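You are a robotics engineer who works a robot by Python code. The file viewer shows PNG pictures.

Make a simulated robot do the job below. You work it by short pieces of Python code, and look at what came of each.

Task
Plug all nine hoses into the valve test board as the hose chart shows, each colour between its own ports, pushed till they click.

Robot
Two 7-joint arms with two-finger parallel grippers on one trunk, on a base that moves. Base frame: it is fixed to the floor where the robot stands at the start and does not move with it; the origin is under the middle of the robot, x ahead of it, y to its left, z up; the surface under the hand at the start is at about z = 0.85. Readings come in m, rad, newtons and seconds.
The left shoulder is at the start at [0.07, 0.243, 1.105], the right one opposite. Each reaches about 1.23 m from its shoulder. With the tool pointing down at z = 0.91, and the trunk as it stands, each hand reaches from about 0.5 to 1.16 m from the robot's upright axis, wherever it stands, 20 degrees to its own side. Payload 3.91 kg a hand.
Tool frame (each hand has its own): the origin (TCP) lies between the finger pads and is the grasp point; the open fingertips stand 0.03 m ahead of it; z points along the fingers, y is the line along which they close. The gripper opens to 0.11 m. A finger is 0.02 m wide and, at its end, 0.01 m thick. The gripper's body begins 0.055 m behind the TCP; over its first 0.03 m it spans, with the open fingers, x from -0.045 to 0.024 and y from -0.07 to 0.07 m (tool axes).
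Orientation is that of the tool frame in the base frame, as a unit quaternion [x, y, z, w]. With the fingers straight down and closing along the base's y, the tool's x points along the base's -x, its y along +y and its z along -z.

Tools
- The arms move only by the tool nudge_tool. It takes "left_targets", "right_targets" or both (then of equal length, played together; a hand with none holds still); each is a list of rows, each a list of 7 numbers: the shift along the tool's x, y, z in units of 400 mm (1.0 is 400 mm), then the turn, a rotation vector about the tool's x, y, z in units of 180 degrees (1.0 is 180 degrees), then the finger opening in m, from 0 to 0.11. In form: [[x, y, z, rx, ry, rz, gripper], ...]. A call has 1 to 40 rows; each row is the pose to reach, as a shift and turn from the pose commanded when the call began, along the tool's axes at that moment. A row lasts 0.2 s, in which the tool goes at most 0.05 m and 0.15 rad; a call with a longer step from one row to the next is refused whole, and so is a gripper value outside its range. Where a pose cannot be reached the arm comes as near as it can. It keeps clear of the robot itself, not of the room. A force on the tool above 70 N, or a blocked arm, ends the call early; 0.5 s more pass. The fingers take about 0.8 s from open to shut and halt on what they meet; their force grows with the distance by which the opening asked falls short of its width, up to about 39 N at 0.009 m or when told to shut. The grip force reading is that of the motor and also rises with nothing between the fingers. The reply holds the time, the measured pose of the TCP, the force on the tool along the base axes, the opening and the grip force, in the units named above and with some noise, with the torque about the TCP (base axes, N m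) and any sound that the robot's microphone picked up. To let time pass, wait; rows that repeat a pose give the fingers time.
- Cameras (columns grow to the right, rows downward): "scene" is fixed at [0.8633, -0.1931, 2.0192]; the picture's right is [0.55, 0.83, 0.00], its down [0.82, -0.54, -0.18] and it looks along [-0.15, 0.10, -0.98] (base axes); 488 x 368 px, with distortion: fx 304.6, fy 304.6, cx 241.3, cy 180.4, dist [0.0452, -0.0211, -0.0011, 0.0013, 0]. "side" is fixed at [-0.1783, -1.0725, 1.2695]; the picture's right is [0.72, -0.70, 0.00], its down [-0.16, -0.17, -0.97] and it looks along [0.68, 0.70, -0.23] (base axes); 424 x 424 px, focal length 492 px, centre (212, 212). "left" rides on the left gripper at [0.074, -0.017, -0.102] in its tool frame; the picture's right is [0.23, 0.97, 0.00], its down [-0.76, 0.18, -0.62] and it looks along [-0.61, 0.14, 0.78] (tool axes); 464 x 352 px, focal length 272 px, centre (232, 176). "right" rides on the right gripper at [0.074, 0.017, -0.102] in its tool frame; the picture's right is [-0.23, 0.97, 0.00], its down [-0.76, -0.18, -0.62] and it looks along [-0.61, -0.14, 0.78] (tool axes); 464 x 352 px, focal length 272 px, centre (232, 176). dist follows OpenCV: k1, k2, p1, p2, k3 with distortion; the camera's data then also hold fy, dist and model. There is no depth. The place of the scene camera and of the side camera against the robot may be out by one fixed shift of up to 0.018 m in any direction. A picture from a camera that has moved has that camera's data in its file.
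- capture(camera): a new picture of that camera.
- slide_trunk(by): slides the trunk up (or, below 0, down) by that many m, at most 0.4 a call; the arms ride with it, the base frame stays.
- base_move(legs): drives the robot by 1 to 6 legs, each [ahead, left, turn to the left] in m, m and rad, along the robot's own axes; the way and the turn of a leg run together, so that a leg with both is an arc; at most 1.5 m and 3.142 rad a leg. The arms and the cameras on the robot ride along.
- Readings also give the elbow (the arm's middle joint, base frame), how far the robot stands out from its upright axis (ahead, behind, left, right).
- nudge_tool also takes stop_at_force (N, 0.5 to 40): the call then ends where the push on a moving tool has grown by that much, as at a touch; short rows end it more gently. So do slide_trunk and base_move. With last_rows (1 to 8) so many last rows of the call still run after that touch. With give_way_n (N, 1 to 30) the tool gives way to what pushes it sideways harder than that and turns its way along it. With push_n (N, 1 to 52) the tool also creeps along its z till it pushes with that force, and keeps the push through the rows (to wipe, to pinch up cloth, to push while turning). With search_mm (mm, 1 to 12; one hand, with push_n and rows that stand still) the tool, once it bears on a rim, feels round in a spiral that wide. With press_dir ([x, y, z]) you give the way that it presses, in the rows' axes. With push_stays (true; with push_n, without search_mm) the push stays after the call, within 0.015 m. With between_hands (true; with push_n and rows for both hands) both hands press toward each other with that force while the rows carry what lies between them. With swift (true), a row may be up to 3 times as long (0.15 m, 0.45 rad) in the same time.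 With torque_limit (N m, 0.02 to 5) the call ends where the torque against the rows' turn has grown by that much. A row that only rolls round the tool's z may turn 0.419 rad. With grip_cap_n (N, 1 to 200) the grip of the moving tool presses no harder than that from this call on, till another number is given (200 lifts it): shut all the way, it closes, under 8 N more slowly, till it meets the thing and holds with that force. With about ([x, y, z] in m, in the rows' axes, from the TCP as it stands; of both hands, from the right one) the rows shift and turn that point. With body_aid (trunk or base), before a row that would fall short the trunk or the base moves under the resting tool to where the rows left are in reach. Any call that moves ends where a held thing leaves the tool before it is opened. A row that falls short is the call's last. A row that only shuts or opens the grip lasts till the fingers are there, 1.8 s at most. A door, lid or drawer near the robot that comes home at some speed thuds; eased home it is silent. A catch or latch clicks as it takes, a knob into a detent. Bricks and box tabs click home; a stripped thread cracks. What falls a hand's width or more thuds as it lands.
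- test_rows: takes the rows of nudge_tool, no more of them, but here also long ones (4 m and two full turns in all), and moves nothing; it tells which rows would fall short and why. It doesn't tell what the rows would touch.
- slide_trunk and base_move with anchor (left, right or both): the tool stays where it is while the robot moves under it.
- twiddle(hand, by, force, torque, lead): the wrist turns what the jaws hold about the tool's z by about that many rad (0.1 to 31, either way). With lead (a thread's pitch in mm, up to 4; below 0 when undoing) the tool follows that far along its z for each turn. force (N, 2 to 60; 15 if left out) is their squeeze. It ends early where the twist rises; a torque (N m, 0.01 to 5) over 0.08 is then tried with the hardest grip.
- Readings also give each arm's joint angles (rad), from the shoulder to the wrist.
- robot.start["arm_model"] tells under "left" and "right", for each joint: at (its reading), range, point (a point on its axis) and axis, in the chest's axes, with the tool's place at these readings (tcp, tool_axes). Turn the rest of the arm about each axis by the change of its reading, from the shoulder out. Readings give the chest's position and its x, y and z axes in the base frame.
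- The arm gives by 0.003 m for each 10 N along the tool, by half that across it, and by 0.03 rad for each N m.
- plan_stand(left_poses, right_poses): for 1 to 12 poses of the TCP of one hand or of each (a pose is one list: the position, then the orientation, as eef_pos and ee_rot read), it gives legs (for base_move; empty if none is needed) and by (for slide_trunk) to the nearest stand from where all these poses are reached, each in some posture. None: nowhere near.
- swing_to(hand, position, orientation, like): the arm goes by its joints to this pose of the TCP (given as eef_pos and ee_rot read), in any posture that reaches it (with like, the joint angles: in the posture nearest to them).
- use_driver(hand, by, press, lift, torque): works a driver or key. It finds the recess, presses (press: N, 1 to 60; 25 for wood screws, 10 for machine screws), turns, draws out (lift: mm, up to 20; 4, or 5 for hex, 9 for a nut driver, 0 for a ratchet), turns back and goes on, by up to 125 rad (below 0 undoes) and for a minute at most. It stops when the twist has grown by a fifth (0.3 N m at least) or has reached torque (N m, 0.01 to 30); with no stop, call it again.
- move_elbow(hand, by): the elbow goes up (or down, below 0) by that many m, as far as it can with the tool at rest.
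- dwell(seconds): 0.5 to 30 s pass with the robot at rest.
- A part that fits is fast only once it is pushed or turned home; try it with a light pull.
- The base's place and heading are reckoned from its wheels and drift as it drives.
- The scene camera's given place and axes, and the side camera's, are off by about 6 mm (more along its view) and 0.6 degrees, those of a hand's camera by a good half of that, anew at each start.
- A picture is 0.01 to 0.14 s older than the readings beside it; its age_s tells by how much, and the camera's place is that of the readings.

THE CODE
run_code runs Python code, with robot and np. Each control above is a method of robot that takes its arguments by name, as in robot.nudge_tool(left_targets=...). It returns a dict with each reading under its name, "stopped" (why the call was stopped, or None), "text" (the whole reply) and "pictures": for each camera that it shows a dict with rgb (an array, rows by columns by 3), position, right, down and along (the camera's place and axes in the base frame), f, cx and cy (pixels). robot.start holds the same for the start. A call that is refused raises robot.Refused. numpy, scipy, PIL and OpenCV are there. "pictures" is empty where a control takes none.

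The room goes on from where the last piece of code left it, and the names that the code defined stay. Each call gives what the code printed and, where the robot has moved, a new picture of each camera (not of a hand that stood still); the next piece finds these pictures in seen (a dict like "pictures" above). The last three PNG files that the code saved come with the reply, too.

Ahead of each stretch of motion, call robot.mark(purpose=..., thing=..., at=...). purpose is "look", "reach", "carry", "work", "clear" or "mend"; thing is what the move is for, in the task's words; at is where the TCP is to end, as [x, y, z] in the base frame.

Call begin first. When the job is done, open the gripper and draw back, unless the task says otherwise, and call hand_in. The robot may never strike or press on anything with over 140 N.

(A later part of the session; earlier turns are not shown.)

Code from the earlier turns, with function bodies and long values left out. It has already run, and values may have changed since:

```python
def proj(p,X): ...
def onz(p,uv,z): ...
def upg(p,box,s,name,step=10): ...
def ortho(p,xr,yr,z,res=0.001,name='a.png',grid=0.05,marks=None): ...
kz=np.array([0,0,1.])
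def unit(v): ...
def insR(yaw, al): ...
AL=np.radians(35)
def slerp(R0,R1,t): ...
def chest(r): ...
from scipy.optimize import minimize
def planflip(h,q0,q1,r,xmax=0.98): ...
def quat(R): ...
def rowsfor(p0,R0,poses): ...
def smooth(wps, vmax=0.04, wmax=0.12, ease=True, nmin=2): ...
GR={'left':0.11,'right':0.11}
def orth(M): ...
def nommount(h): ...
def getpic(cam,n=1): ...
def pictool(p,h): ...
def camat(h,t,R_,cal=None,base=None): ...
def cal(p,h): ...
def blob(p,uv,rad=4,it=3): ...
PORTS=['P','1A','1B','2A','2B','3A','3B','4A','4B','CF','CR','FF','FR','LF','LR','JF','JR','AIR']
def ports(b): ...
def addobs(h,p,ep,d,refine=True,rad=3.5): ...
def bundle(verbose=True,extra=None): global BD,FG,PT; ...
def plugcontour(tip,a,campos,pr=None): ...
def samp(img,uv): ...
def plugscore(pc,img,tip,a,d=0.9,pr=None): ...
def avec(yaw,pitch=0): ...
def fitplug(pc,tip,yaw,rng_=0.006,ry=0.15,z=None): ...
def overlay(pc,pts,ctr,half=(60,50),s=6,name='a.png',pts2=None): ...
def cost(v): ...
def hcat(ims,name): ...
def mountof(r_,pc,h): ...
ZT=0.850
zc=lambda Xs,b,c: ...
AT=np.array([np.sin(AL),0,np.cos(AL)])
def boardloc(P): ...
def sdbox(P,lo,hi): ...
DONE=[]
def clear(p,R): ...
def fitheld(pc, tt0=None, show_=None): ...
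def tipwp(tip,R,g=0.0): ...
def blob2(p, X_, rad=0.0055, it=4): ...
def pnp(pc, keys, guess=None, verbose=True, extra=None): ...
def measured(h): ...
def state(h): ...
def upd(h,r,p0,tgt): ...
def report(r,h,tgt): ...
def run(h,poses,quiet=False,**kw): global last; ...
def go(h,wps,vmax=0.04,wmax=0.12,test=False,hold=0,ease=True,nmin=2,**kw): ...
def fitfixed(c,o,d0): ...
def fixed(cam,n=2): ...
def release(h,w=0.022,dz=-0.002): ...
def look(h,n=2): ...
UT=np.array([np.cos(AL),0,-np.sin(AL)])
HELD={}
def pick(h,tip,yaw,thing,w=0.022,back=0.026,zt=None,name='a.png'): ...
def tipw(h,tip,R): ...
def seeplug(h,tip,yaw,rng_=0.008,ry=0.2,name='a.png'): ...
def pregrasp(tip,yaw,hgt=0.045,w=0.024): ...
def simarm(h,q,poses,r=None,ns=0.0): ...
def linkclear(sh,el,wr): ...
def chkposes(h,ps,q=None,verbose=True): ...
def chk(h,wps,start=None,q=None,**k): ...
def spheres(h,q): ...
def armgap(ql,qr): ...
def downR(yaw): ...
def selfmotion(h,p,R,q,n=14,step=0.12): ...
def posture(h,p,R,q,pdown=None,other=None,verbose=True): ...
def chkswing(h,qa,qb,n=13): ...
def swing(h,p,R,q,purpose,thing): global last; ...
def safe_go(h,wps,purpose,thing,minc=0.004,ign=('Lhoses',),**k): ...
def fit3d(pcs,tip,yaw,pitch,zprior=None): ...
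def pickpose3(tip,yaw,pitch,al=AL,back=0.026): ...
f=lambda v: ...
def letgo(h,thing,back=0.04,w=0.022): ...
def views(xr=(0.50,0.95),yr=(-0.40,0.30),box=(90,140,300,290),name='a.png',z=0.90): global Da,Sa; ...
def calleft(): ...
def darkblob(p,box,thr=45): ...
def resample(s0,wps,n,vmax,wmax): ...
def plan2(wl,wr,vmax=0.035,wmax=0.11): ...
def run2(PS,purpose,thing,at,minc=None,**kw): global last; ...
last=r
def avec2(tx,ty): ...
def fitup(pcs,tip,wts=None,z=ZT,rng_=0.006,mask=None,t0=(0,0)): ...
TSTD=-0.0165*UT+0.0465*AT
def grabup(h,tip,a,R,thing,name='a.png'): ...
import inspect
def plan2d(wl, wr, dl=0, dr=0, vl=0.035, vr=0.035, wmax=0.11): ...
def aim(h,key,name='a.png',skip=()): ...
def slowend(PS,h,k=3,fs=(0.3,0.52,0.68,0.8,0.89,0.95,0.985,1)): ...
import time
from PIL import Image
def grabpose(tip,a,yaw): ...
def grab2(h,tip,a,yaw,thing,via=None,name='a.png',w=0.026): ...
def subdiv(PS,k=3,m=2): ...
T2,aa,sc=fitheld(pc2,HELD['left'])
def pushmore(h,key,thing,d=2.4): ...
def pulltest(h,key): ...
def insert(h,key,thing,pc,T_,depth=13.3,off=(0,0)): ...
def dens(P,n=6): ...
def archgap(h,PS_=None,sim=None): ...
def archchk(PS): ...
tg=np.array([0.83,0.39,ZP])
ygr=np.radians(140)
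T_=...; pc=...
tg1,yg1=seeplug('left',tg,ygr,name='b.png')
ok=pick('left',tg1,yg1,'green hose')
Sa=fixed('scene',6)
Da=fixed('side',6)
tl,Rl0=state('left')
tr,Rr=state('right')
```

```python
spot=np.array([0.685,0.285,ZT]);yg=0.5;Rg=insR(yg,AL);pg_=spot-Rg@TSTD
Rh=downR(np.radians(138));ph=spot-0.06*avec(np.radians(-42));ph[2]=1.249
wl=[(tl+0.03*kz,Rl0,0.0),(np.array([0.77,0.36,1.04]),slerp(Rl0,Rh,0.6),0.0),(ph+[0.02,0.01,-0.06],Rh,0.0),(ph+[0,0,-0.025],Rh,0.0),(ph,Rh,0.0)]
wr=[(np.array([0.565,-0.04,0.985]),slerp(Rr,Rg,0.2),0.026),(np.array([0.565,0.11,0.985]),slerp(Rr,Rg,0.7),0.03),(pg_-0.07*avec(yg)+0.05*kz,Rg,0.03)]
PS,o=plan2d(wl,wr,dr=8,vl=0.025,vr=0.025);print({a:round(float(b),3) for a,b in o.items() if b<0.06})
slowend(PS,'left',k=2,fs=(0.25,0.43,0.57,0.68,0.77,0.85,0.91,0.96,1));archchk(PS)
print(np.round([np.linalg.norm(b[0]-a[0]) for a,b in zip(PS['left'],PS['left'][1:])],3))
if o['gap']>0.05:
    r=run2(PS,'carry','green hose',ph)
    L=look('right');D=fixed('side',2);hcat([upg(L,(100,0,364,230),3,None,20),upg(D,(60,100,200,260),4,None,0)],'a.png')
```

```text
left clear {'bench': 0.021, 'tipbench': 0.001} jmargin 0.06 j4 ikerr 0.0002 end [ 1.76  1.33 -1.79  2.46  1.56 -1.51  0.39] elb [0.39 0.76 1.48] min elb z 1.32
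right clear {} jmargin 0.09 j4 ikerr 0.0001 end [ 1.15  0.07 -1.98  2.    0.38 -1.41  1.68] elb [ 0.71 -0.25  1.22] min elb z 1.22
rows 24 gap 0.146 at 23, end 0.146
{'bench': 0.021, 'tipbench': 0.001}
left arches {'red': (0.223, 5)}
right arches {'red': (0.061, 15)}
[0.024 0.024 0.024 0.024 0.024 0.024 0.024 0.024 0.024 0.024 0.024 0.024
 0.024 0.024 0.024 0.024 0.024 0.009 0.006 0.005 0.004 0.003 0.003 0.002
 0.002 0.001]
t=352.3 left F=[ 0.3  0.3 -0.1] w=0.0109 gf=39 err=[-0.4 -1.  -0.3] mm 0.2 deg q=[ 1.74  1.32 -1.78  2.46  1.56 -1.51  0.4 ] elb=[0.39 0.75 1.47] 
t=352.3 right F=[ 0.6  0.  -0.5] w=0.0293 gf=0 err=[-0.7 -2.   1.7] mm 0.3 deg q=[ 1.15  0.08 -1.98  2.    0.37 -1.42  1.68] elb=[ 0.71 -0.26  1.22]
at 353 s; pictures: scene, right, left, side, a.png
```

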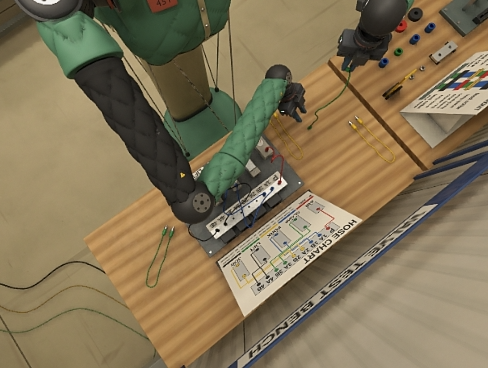

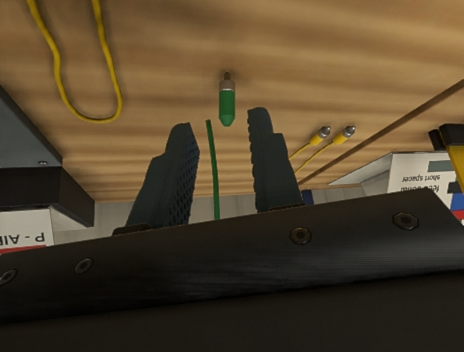

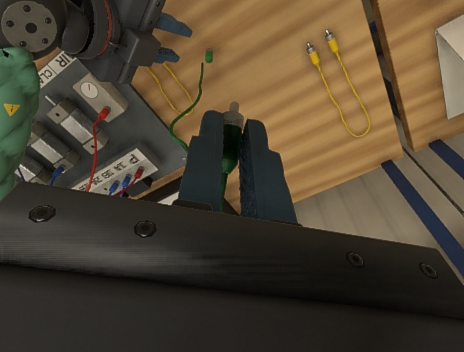

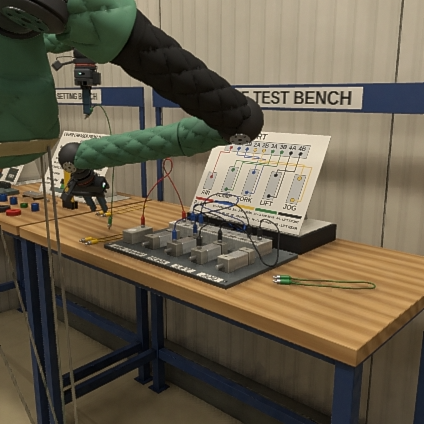

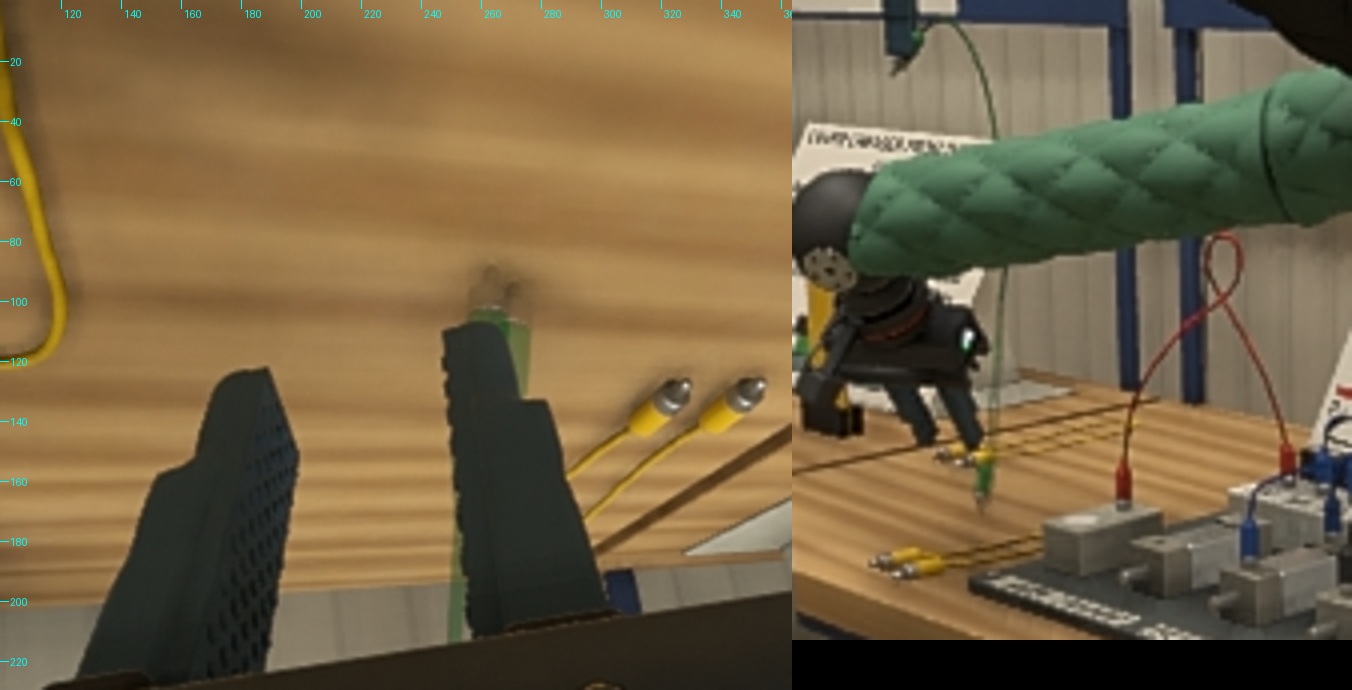

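```python
def watch(h,n=6,dt=0.4,box=(150,30,320,200),sc=None):
    fr=[]
    for i in range(n):
        fr.append(look(h,1));time.sleep(dt)
    im=Image.fromarray(np.hstack([f['rgb'][box[1]:box[3],box[0]:box[2]] for f in fr]).astype(np.uint8));im.resize((im.width*3//2,im.height*3//2),Image.BICUBIC).save('a.png');return fr
fr=watch('right')
```

```text
at 358 s; pictures: a.png
```

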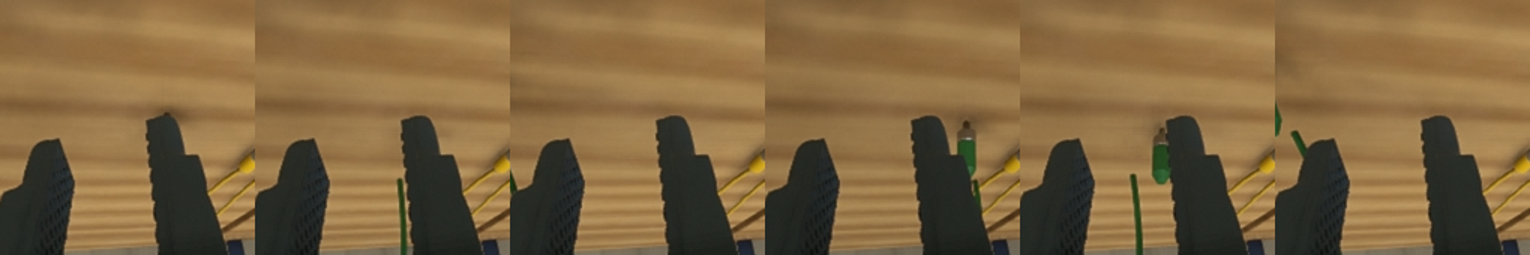

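```python
t,Rr=state('left');robot.mark(purpose='carry',thing='green hose',at=(t-0.008*kz).round(3).tolist())
r=run('left',[(t-d*1e-3*kz,Rr,0.0) for d in(2,4,5,6,7,8)])
fr=watch('right',box=(110,30,280,200))
```

```text
t=359.5 left F=[-0.6 -0.4  0.2] w=0.0109 gf=39 err=[ 0.4 -0.7 -0.4] mm 0.2 deg q=[ 1.72  1.32 -1.78  2.46  1.54 -1.5   0.4 ] elb=[0.39 0.75 1.47]
at 360 s; pictures: scene, left, side, a.png
```

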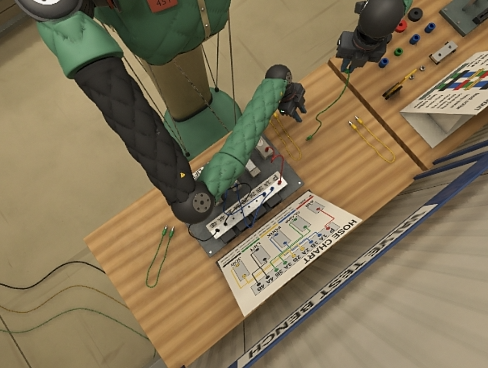

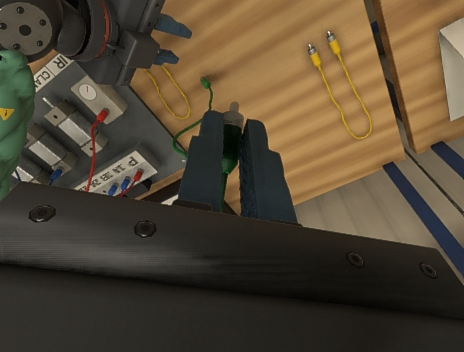

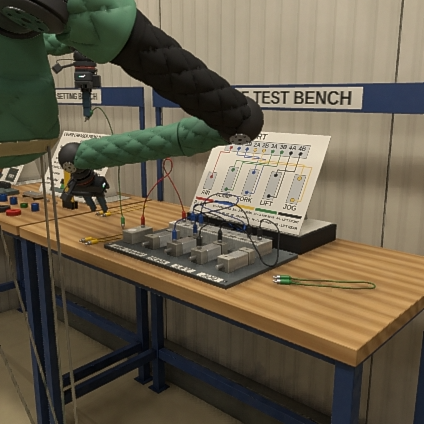

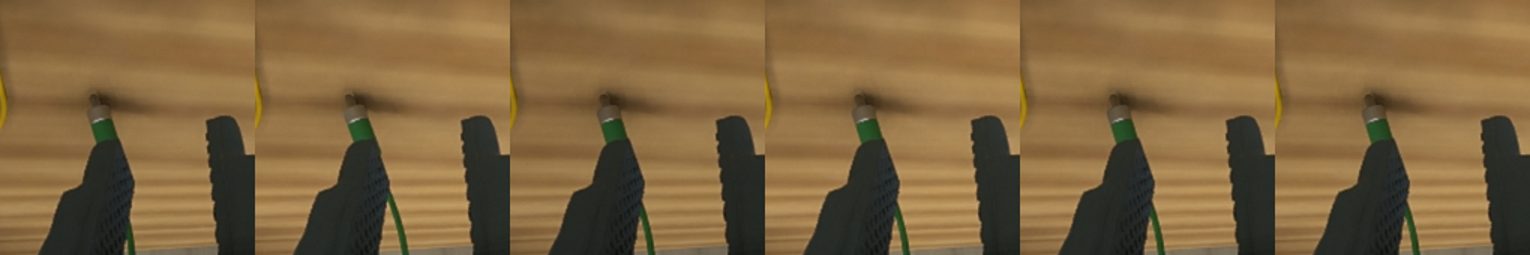

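```python
def standfit(h,uv,t0=(0,0),use=('side','top')):
    o='left' if h=='right' else 'right';cams=[look(h,2)];w=[1]
    if 'side' in use: cams.append(fixed('side',4));w.append(0.5)
    if 'top' in use: cams.append(look(o,3));w.append(0.5)
    g0=onz(cams[0],uv,ZT);tp,a,sc,cs,v=fitup(cams,g0,wts=w,t0=t0,rng_=0.004);print(g0.round(4),tp.round(4),np.degrees(np.arcsin(a[:2])).round(1),round(sc,1),v.round(1))
    ims=[]
    for c,(hw,s) in zip(cs,[(40,6)]+[(20,12)]*2):
        overlay(c,plugcontour(tp,a,c['position'])[0],proj(c,tp-0.022*a),(hw,hw),s,'t.png');ims.append(Image.open('t.png').copy())
    hcat(ims,'a.png');return tp,a
tp,a=standfit('right',(173.3,92.7),t0=(0,-0.1))
```

```text
[0.6951 0.2368 0.85  ] [0.6958 0.2352 0.85  ] [ -7.2 -15. ] 14.0 [ 0.7 -1.6 -4.4 -5.7  0.3  0.1 -1.3 -0.1]
at 360 s; pictures: t.png, a.png
```

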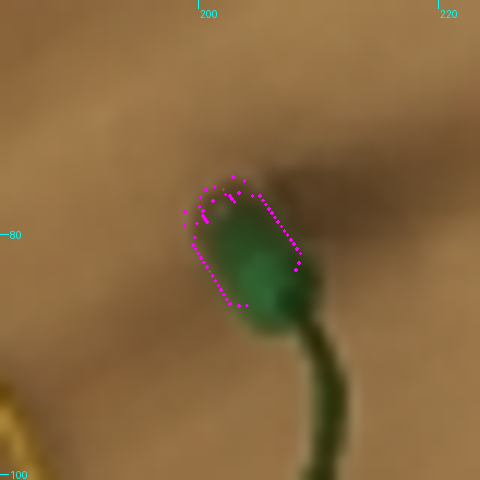

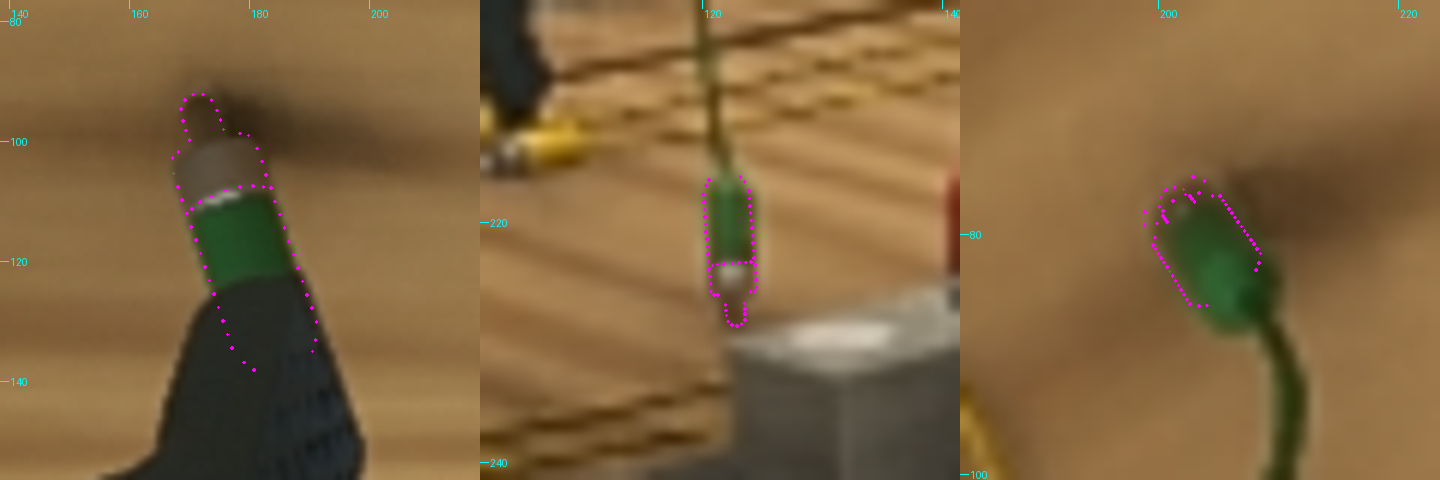

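```python
for yw in(0.5,0.3,0.1):
    p,R=grabpose(tp,a,yw);S=(*state('right'),GR['right']);ps=smooth([S,(p-0.03*avec(yw)+0.008*kz,R,0.028),(p,R,0.028)],0.014);chkposes('right',[S]+ps)
    print(yw,archgap('right',ps,chkposes.sim),'pitch %.1f lat %.1f'%(np.degrees(np.arcsin(a@avec(yw))),np.degrees(np.arcsin(a@avec(yw+np.pi/2)))),'gap',armgap(np.array(last['left_joint angles']),chkposes.sim[-1][0]))
```

```text
right clear {'tipbench': 0.017} jmargin 0.49 j2 ikerr 0.0002 end [ 1.18  0.1  -1.94  1.8   0.69 -1.22  1.46] elb [ 0.72 -0.26  1.24] min elb z 1.22
0.5 {'red': (0.006, 7)} pitch -13.6 lat -9.6 gap 0.11063736721246381
right clear {'tipbench': 0.017} jmargin 0.49 j2 ikerr 0.0002 end [ 1.12  0.1  -1.9   1.79  0.62 -1.34  1.63] elb [ 0.7  -0.26  1.21] min elb z 1.21
0.3 {'red': (0.011, 7)} pitch -11.3 lat -12.1 gap 0.10673431210717654
right clear {'tipbench': 0.016} jmargin 0.48 j2 ikerr 0.0002 end [ 1.06  0.08 -1.86  1.78  0.55 -1.47  1.79] elb [ 0.69 -0.25  1.18] min elb z 1.18
0.1 {'red': (0.017, 6)} pitch -8.7 lat -14.1 gap 0.10351052630260169
at 360 s; pictures: none, as the robot has not moved
```

```python
yg=0.35;pcg=grab2('right',tp,a,yg,'green hose',w=0.028)
```

```text
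right clear {'tipbench': 0.017} jmargin 0.50 j2 ikerr 0.0000 end [ 1.13  0.1  -1.91  1.79  0.63 -1.31  1.59] elb [ 0.71 -0.26  1.22] min elb z 1.21
t=362.5 right F=[ 0.3  0.  -0.9] w=0.0287 gf=0 err=[ 1.1 -0.8 -0.3] mm 0.2 deg q=[ 1.13  0.1  -1.9   1.8   0.62 -1.31  1.59] elb=[ 0.7  -0.27  1.21] 
  before closing [0.6968 0.2355 0.85  ] [ -7.1 -15.8] 6.7 off u -1.1 y 0.4
t=363.6 right F=[0.5 0.  0.2] w=0.0117 gf=38 err=[-0.6 -0.6  0.6] mm 0.2 deg q=[ 1.13  0.1  -1.9   1.8   0.62 -1.32  1.59] elb=[ 0.7  -0.27  1.21] 
  held [12.4 -0.1 47.4] s=45.9 u=-17.1 [ 0.574 -0.001  0.819] 5.2
at 364 s; pictures: scene, right, side, a.png
```

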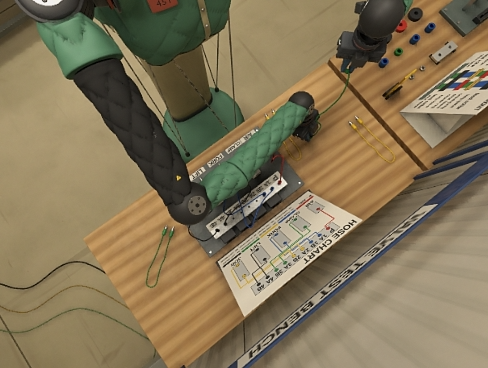

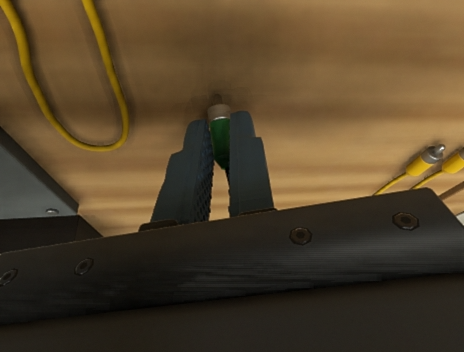

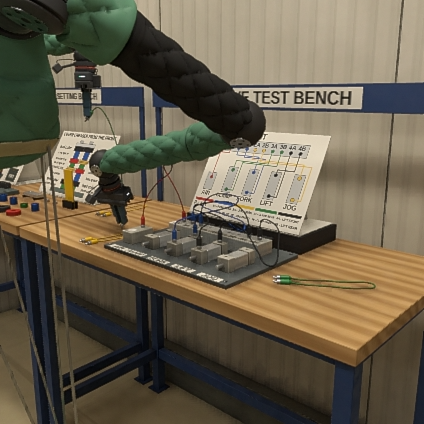

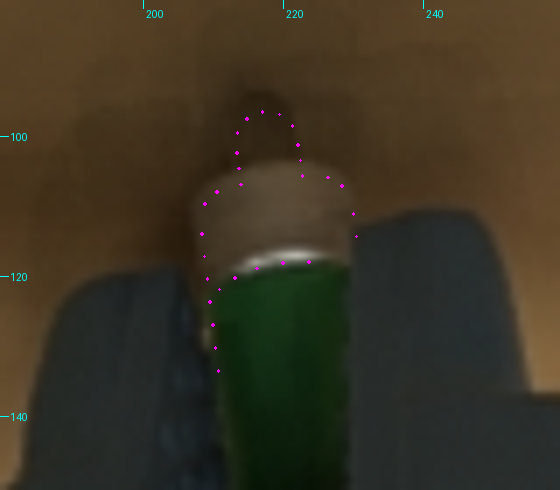

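```python
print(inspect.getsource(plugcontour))
def fitheld2(pc,T0,su=0.0015,name='a.png',gain=1.0,sp=0.15):
    # free: along the plug, sideways, toward the camera, pitch
    img=pc['rgb'].astype(float);c=camat(pc['cam'],np.zeros(3),np.eye(3));c['rgb']=np.clip(pc['rgb']*gain,0,255);sg=1 if pc['cam']=='right' else -1;ey=np.array([0,1.,0])
    def mk(v):
        a=unit(AT+np.tan(v[3]*0.04)*UT+v[4]*0.02*ey);g=T0-0.026*AT+v[0]*1e-3*AT+v[1]*1e-3*ey+v[2]*1e-3*UT;return g+0.026*a,a
    def cont(v):
        tp,a=mk(v);P,N,W=plugcontour(tp,a,c['position']);s=(tp-P)@a;side=(P-tp)@ey*sg
        m=(s<0.0125)|((side<0.003)&(s<0.024));return P[m],N[m],W[m]
    def sc(v):
        P,N,W=cont(v);uv=proj(c,P);nn=proj(c,P+1e-4*N)-uv;nn/=np.linalg.norm(nn,axis=1,keepdims=True)
        return (W*np.sqrt(np.linalg.norm(samp(img,uv+0.9*nn)-samp(img,uv-0.9*nn),axis=1)+4)).sum()/W.sum()-0.15*v[4]**2-0.03*(v[2]*1e-3/su)**2-0.03*(v[3]*0.04/sp)**2
    res=[]
    for pt in(-4,-2,0,2,4,6):
        g=sorted([(-sc([i,j,0,pt,0]),i,j) for i in np.arange(-5,5.1,0.5) for j in(-0.5,0,0.5)])[0];v0=np.array([g[1],g[2],0,pt,0.])
        s=minimize(lambda v:-sc(v),v0,method='Nelder-Mead',options=dict(initial_simplex=np.vstack([v0,v0+0.5*np.eye(5)]),xatol=0.02,fatol=1e-3));res.append(s)
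    s=min(res,key=lambda s:s.fun);tp,a=mk(s.x);print('fit2',[(round(-r.fun,2),round(np.degrees(r.x[3]*0.04),1),round(r.x[2],1)) for r in res])
    if name: overlay(c,cont(s.x)[0],proj(c,tp-0.012*a),(40,35),9,name)
    return tp,a
pcg=look('right',8);T2,a2=fitheld2(pcg,HELD['right'],gain=2.0);t,Rr=state('right');print(T2*1e3,a2,'tip world',t+Rr@T2)
```

```text
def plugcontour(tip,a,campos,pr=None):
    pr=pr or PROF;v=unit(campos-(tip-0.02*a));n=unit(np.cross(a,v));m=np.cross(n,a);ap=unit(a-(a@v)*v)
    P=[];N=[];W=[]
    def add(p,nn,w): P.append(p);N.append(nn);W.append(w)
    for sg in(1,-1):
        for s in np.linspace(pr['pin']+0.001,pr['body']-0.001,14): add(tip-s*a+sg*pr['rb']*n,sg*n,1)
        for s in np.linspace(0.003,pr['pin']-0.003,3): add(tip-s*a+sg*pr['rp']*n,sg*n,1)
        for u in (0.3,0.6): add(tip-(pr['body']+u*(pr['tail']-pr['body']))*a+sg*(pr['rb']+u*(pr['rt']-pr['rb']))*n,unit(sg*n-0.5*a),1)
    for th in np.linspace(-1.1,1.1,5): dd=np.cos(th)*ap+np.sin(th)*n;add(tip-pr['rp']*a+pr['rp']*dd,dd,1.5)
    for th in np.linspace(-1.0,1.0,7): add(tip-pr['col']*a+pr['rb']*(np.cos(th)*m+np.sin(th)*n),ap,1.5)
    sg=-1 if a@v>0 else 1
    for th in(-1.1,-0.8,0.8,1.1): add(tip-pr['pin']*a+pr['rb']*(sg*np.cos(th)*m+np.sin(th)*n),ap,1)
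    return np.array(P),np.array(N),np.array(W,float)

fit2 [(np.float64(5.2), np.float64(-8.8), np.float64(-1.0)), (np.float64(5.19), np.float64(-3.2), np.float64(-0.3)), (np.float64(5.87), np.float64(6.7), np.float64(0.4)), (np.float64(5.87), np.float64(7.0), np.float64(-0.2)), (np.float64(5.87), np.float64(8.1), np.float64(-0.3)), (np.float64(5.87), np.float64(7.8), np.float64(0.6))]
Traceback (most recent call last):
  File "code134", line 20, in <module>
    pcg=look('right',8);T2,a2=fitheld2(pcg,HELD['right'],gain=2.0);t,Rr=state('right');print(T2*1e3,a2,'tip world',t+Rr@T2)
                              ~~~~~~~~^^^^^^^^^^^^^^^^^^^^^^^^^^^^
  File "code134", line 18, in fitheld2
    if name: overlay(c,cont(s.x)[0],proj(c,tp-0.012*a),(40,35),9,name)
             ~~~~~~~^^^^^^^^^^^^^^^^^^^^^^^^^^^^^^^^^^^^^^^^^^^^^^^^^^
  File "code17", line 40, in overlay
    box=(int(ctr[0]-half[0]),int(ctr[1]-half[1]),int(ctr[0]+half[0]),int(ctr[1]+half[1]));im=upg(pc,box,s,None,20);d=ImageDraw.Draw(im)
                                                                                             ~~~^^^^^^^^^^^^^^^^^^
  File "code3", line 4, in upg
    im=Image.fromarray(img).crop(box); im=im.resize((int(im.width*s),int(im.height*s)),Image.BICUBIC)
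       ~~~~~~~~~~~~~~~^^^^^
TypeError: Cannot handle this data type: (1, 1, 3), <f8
at 364 s; pictures: none, as the robot has not moved
```

```python
src=inspect.getsource(fitheld2).replace("c['rgb']=np.clip(pc['rgb']*gain,0,255)","c['rgb']=np.clip(pc['rgb']*gain,0,255).astype(np.uint8)").replace("[(round(-r.fun,2),round(np.degrees(r.x[3]*0.04),1),round(r.x[2],1)) for r in res]","np.round([(-r.fun,np.degrees(r.x[3]*0.04),r.x[2]) for r in res],1).tolist()")
exec(src)
T2,a2=fitheld2(pcg,HELD['right'],gain=2.0);t,Rr=state('right');print(T2*1e3,a2,'tip world',t+Rr@T2,'axis world',np.degrees(np.arcsin((Rr@a2)[:2])))
Lt=look('left',4);upg(Lt,(140,30,280,150),7,'b.png',10)
```

```text
fit2 [[5.2, -8.8, -1.0], [5.2, -3.2, -0.3], [5.9, 6.7, 0.4], [5.9, 7.0, -0.2], [5.9, 8.1, -0.3], [5.9, 7.8, 0.6]]
[15.21722326  0.10297985 45.60754567] [6.83762921e-01 4.44970494e-04 7.29704097e-01] tip world [0.69143201 0.23925728 0.85052139] axis world [-18.97552726  -6.71569745]
at 364 s; pictures: a.png, b.png
```

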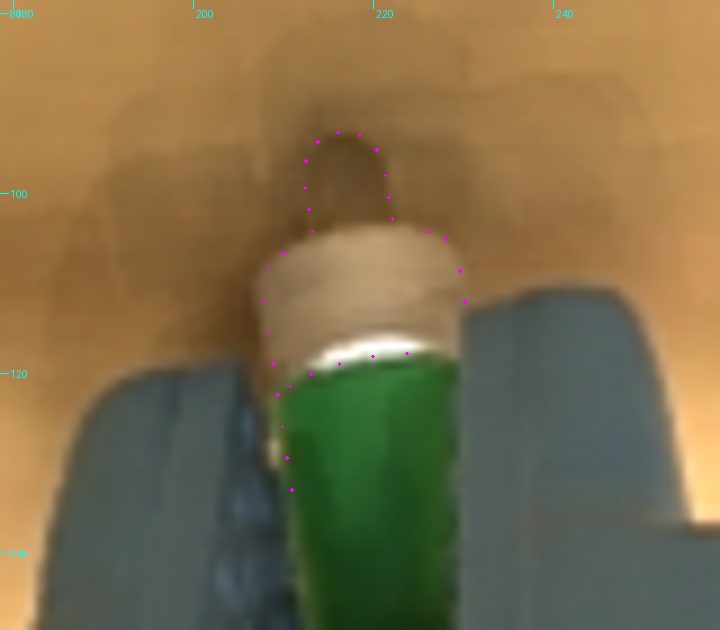

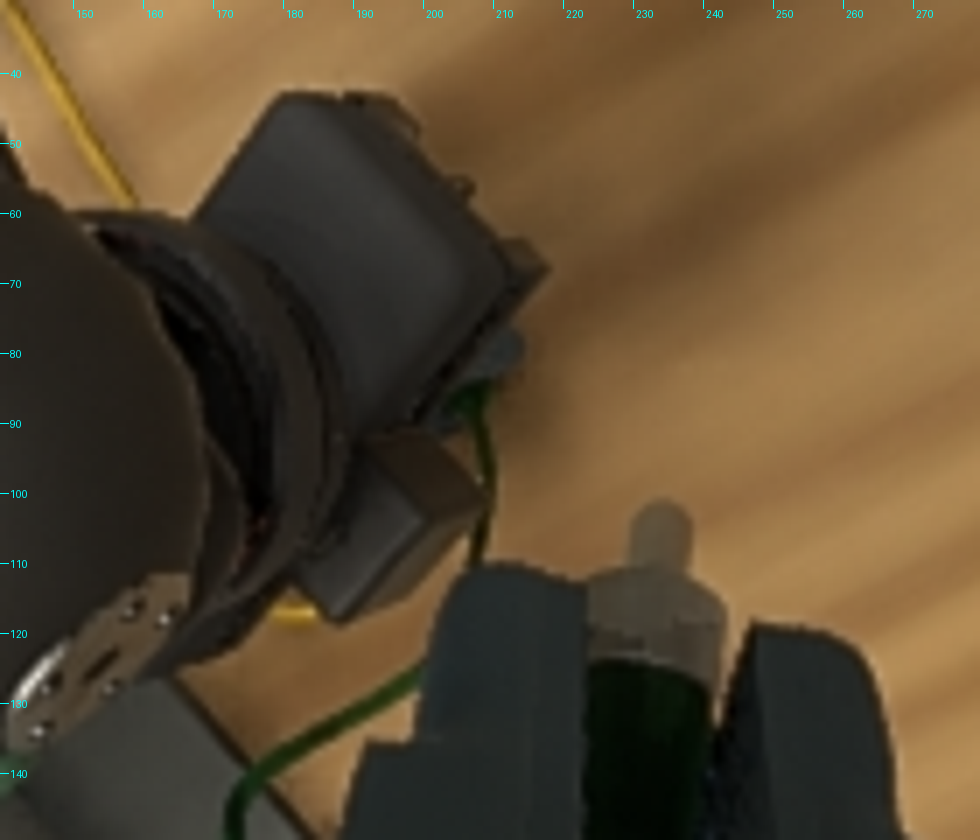

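```python
AX={'left':AT.copy(),'right':a2.copy()};HELD['right']=T2
def lean(h): return np.arctan2(AX[h][0],AX[h][2])
def fitheld3(pc,T0,a0,name=None,gain=1.0,sp=0.06):
    # free: along the plug, sideways, pitch about the grip point, small yaw
    img=pc['rgb'].astype(float);c=camat(pc['cam'],np.zeros(3),np.eye(3));c['rgb']=np.clip(pc['rgb']*gain,0,255).astype(np.uint8);sg=1 if pc['cam']=='right' else -1;ey=np.array([0,1.,0]);a0=unit([a0[0],0,a0[2]]);u0=np.array([a0[2],0,-a0[0]])
    def mk(v):
        a=unit(a0+np.tan(v[2]*0.04)*u0+v[3]*0.02*ey);g=T0-0.026*a0+v[0]*1e-3*a0+v[1]*1e-3*ey;return g+0.026*a,a
    def cont(v):
        tp,a=mk(v);P,N,W=plugcontour(tp,a,c['position']);s=(tp-P)@a;side=(P-tp)@ey*sg
        m=(s<0.0125)|((side<0.003)&(s<0.024));return P[m],N[m],W[m]
    def sc(v):
        P,N,W=cont(v);uv=proj(c,P);nn=proj(c,P+1e-4*N)-uv;nn/=np.linalg.norm(nn,axis=1,keepdims=True)
        return (W*np.sqrt(np.linalg.norm(samp(img,uv+0.9*nn)-samp(img,uv-0.9*nn),axis=1)+4)).sum()/W.sum()-0.15*v[3]**2-0.03*(v[2]*0.04/sp)**2
    res=[]
    for pt in(-3,-1.5,0,1.5,3):
        g=sorted([(-sc([i,j,pt,0]),i,j) for i in np.arange(-4,4.1,0.5) for j in(-0.5,0,0.5)])[0];v0=np.array([g[1],g[2],pt,0.])
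        res.append(minimize(lambda v:-sc(v),v0,method='Nelder-Mead',options=dict(initial_simplex=np.vstack([v0,v0+0.5*np.eye(4)]),xatol=0.02,fatol=1e-3)))
    s=min(res,key=lambda s:s.fun);tp,a=mk(s.x)
    if name: overlay(c,cont(s.x)[0],proj(c,tp-0.012*a),(40,35),7,name)
    return tp,a,-s.fun
tr,Rr0=state('right');tip0=tr+Rr0@HELD['right'];tl,Rl0=state('left');port=PT['3A'];Rg=insR(0.056,lean('right'));Rh2=downR(np.radians(150));print(tl-tip0)
tips=[tip0+[0,0,0.06],np.array([0.70,0.215,1.10]),np.array([0.73,0.06,1.17]),np.array([0.79,-0.10,1.135]),port+[0.018,-0.022,0.15],port+[0.018,-0.024,0.055]]
fr_=[0,0.2,0.6,0.9,1,1]
wr=[tipw('right',x,slerp(Rr0,Rg,f)) for x,f in zip(tips,fr_)]
offs=[(-0.05,0.085,0.385),(-0.045,0.075,0.365),(-0.04,0.07,0.36),(-0.045,0.065,0.36),(-0.05,0.065,0.355),(-0.05,0.065,0.35)]
wl=[(x+o_,slerp(Rl0,Rh2,f),0.0) for x,o_,f in zip(tips,offs,fr_)]
PS,o=plan2(wl,wr,vmax=0.035);print({a:round(float(b),3) for a,b in o.items() if b<0.06});archchk(PS)
print(np.round([np.linalg.norm(a[0]-(b[0]+b[1]@HELD['right'])) for a,b in zip(PS['left'],PS['right'])],3))
print({k:round(float(v),3) for k,v in clear(*tipw('right',port-0.009*kz,Rg)[:2]).items() if v<0.05})
```

```text
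[-0.05087698  0.0851423   0.38996336]
left clear {} jmargin 0.05 j4 ikerr 0.0001 end [ 1.84  0.34 -1.76  1.97  1.77 -1.39  1.07] elb [0.73 0.39 1.58] min elb z 1.47
right clear {'tipbench': 0.017} jmargin 0.13 j4 ikerr 0.0002 end [ 1.2   0.89 -1.86  2.19  0.22 -1.21  1.64] elb [ 0.56 -0.64  1.31] min elb z 1.22
rows 26 gap 0.091
{'tipbench': 0.017}
left arches {'red': (0.215, 24)}
right arches {'red': (0.023, 0)}
[0.402 0.402 0.402 0.401 0.4   0.398 0.396 0.39  0.381 0.376 0.373 0.371
 0.367 0.365 0.364 0.364 0.364 0.364 0.362 0.36  0.359 0.359 0.359 0.359
 0.359 0.359]
{'plugLR': 0.03, 'plugFR': 0.029, 'plugLF': 0.014, 'plugFF': 0.014}
at 364 s; pictures: none, as the robot has not moved
```

```python
subdiv(PS,3,2)
r=run2(PS,'carry','green hose',wr[-1][0])
if r is not None and not r['stopped']:
    pc=pnp(look('right',3),[k for k in PORTS if k not in DONE]);T_,aa,sc=fitheld3(pc,HELD['right'],AX['right'],'c.png',gain=1.3);print(T_*1e3,np.degrees(np.arctan2(aa[0],aa[2])),sc)
    upg(pc,(60,0,400,230),4,'a.png',20);views(name='b.png',box=(150,150,300,280))
```

```text
t=370.6 left F=[-0.6  0.5 -0.4] w=0.0109 gf=40 err=[-0.9  0.9  0.4] mm 0.2 deg q=[ 1.85  0.36 -1.77  1.99  1.76 -1.38  1.07] elb=[0.72 0.39 1.59] 
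t=370.6 right F=[ 0.7  0.  -1.5] w=0.0117 gf=39 err=[1.3 1.6 1. ] mm 0.5 deg q=[ 1.21  0.87 -1.87  2.2   0.22 -1.23  1.65] elb=[ 0.56 -0.64  1.31] 
  pnp d [0. 0. 0. 0. 0. 0.] sd [1.2 1.2 1.2] res None
[15.55916795  0.07148504 45.37942583] 44.032027554191856 7.057086389175737
at 371 s; pictures: scene, right, left, side, c.png, a.png, b.png
```

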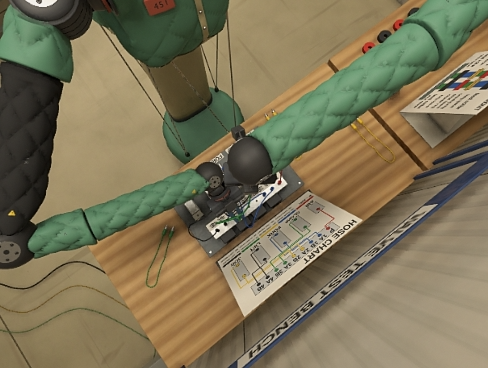

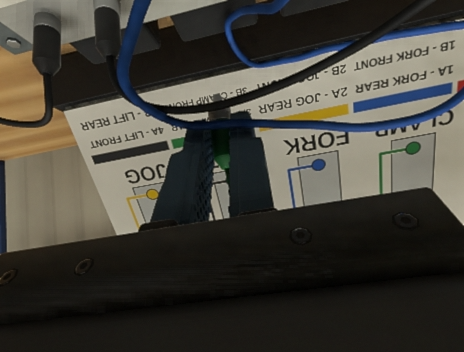

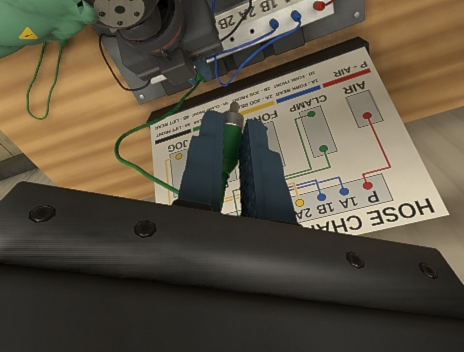

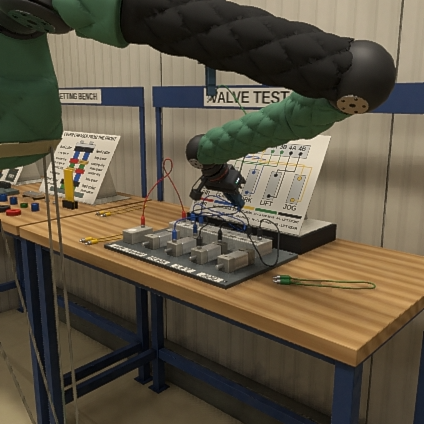

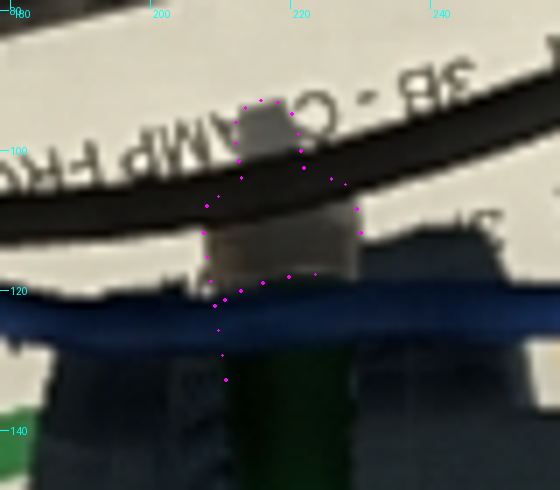

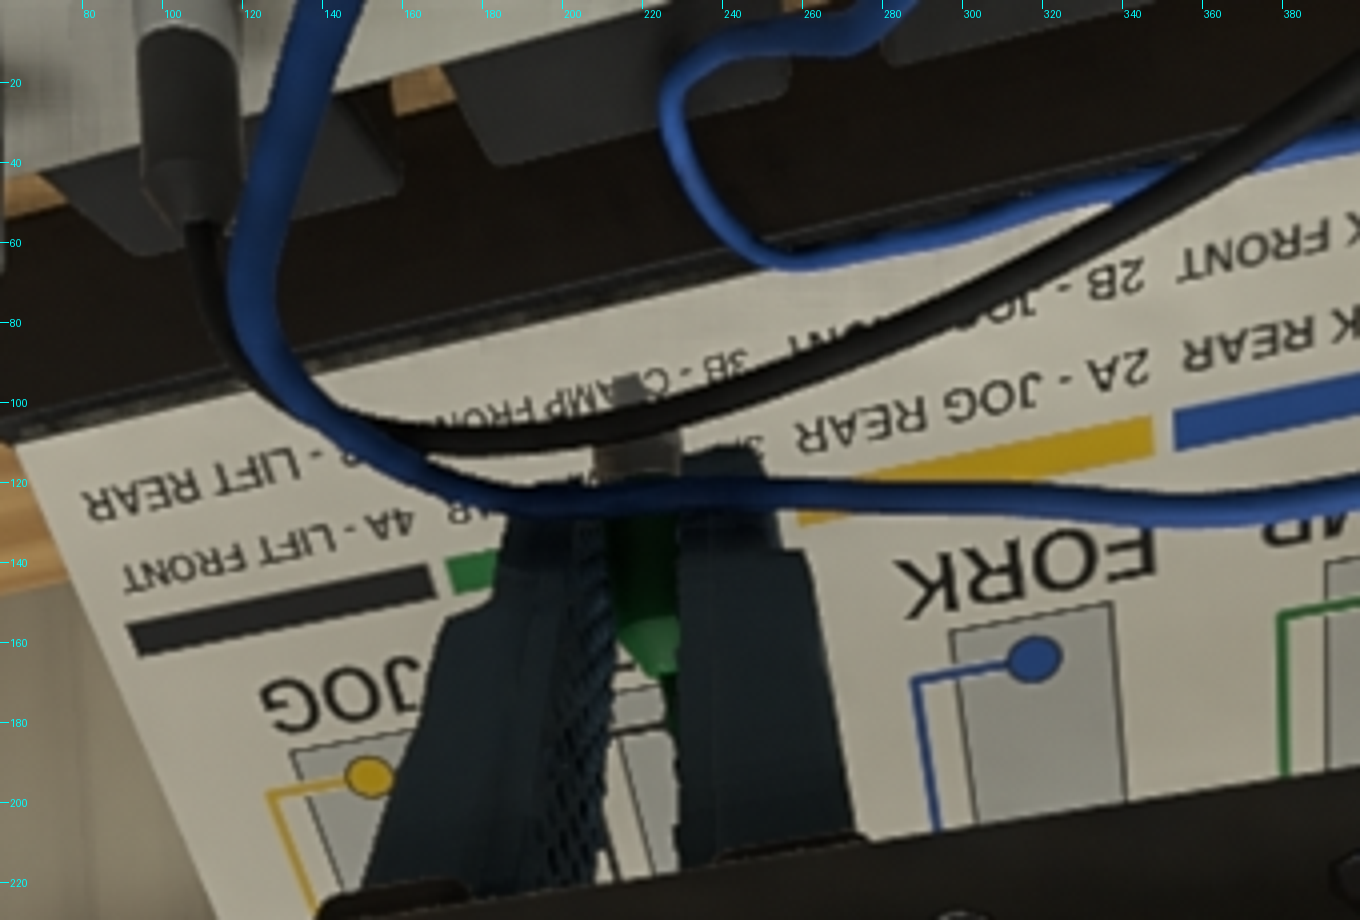

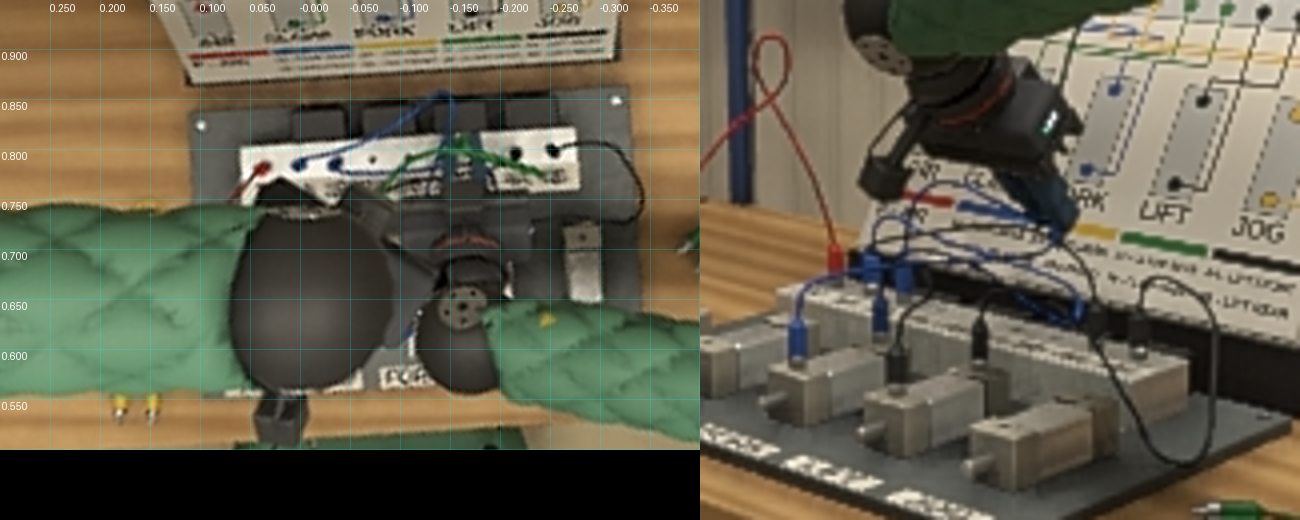

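```python
Rg=insR(0.056,lean('right'))
wr=[tipw('right',port+[0.004,-0.024,0.035],Rg),tipw('right',port+[0.0,-0.024,0.012],Rg)]
robot.mark(purpose='carry',thing='green hose',at=wr[-1][0].round(3).tolist());r=go('right',wr,vmax=0.009,stop_at_force=8)
pc=pnp(look('right',3),[k for k in PORTS if k not in DONE]);T_,aa,sc=fitheld3(pc,HELD['right'],AX['right'],'c.png',gain=1.3);print(T_*1e3,np.degrees(np.arctan2(aa[0],aa[2])),sc)
t,Rr=pc['tool'];print('tip-port',((t+Rr@T_-port)*1e3).round(1))
overlay(pc,[port+0.0045*avec(a) for a in np.arange(12)*np.pi/6]+[t+Rr@T_]+[PT[k] for k in pc['ob']],(232,105),(170,105),4,'a.png')
```

```text
t=373.2 right F=[ 0.3 -0.1  0.3] w=0.0117 gf=39 err=[ 0.1  0.2 -0.7] mm 0.3 deg q=[ 1.14  0.86 -1.89  2.17  0.12 -1.23  1.7 ] elb=[ 0.56 -0.63  1.29] 
    2A [-1.7 -1.5] 6.1 130 
    2B [-2.  -1.5] 6.1 128 
    3A [-2.  -1.2] 6.1 124 
    3B [-2.  -0.8] 6.3 121 
  pnp d [ 0.8  1.2  0.7 -1.7 -0.4 -1.3] sd [0.3 0.2 0.2] res 0.9
[18.26919931  0.36058554 43.06152296] 51.91693373856636 5.863854378148154
tip-port [ -3.2 -22.9  12.5]
at 373 s; pictures: scene, right, side, c.png, a.png
```

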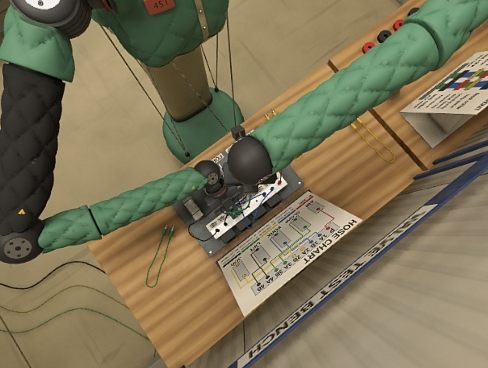

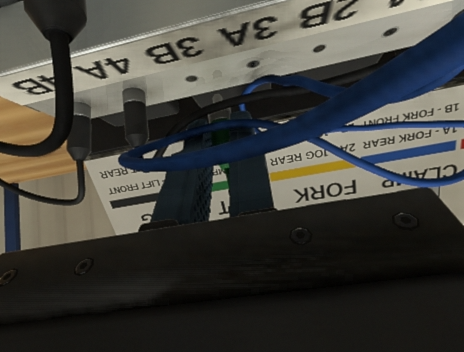

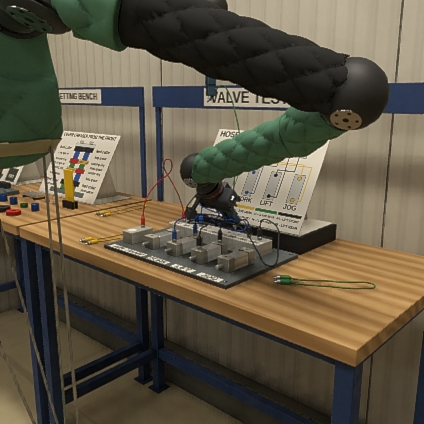

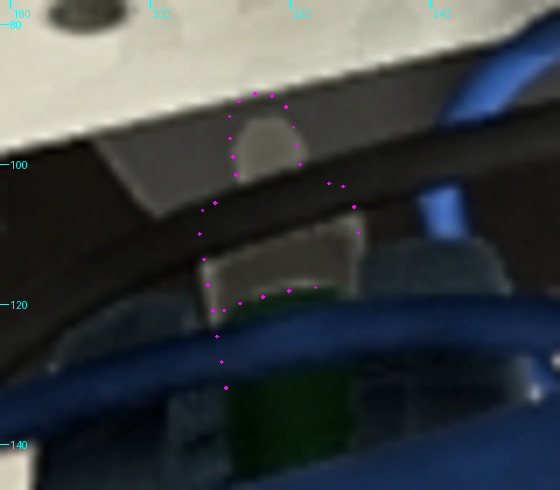

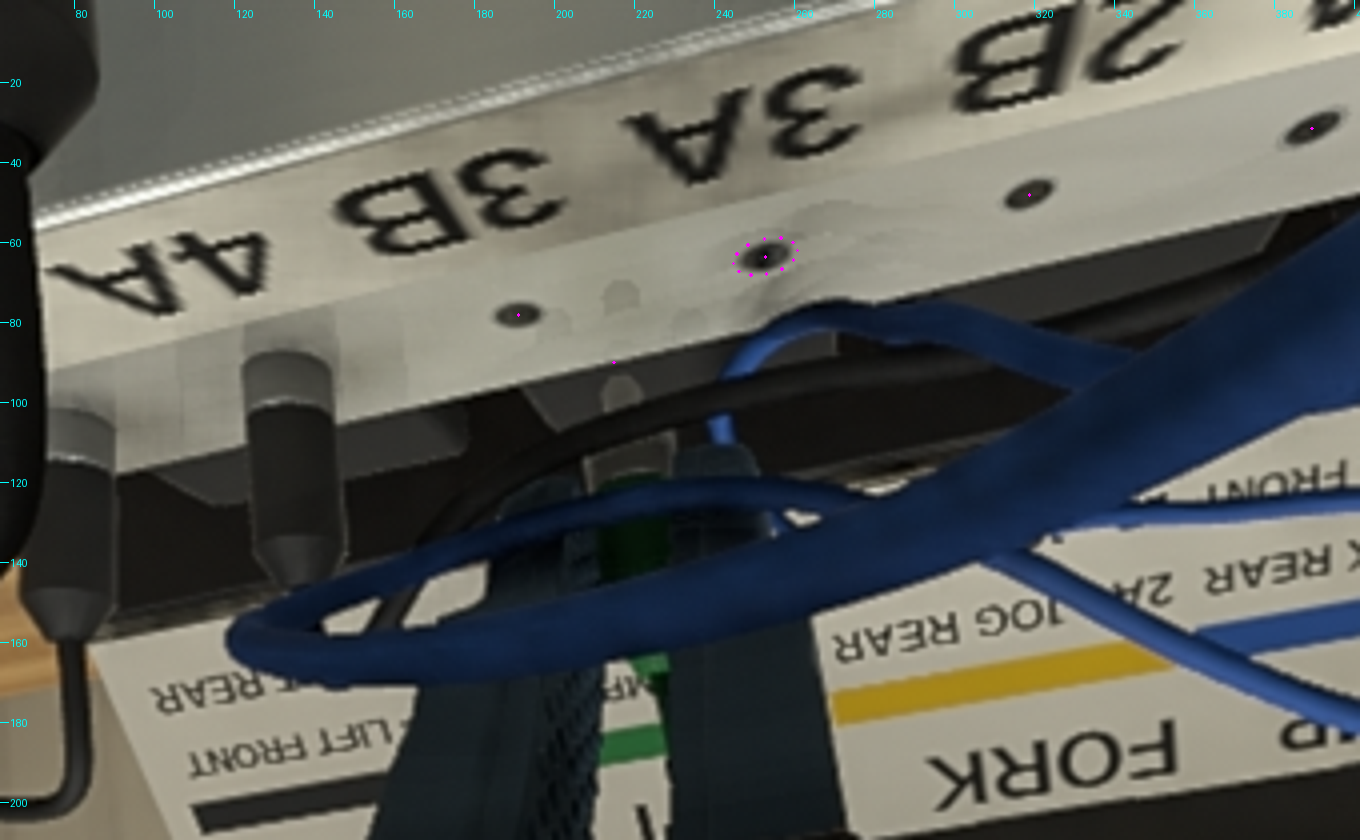

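```python
Lt=look('left',6);pts=[PT[k] for k in('2A','2B','3A','3B')]+[t+Rr@HELD['right']]
print([proj(Lt,p).round(1) for p in pts]);overlay(Lt,pts,(225,55),(60,50),10,'a.png')
pcb=look('right',6);pcb['rgb']=np.clip(pcb['rgb'].astype(float)*1.5,0,255).astype(np.uint8);upg(pcb,(190,40,350,140),9,'b.png',10)
```

```text
[array([253.9,  30.7]), array([233.7,  38.7]), array([214.2,  46.4]), array([195.3,  53.9]), array([201.3,  52.9])]
at 373 s; pictures: a.png, b.png
```

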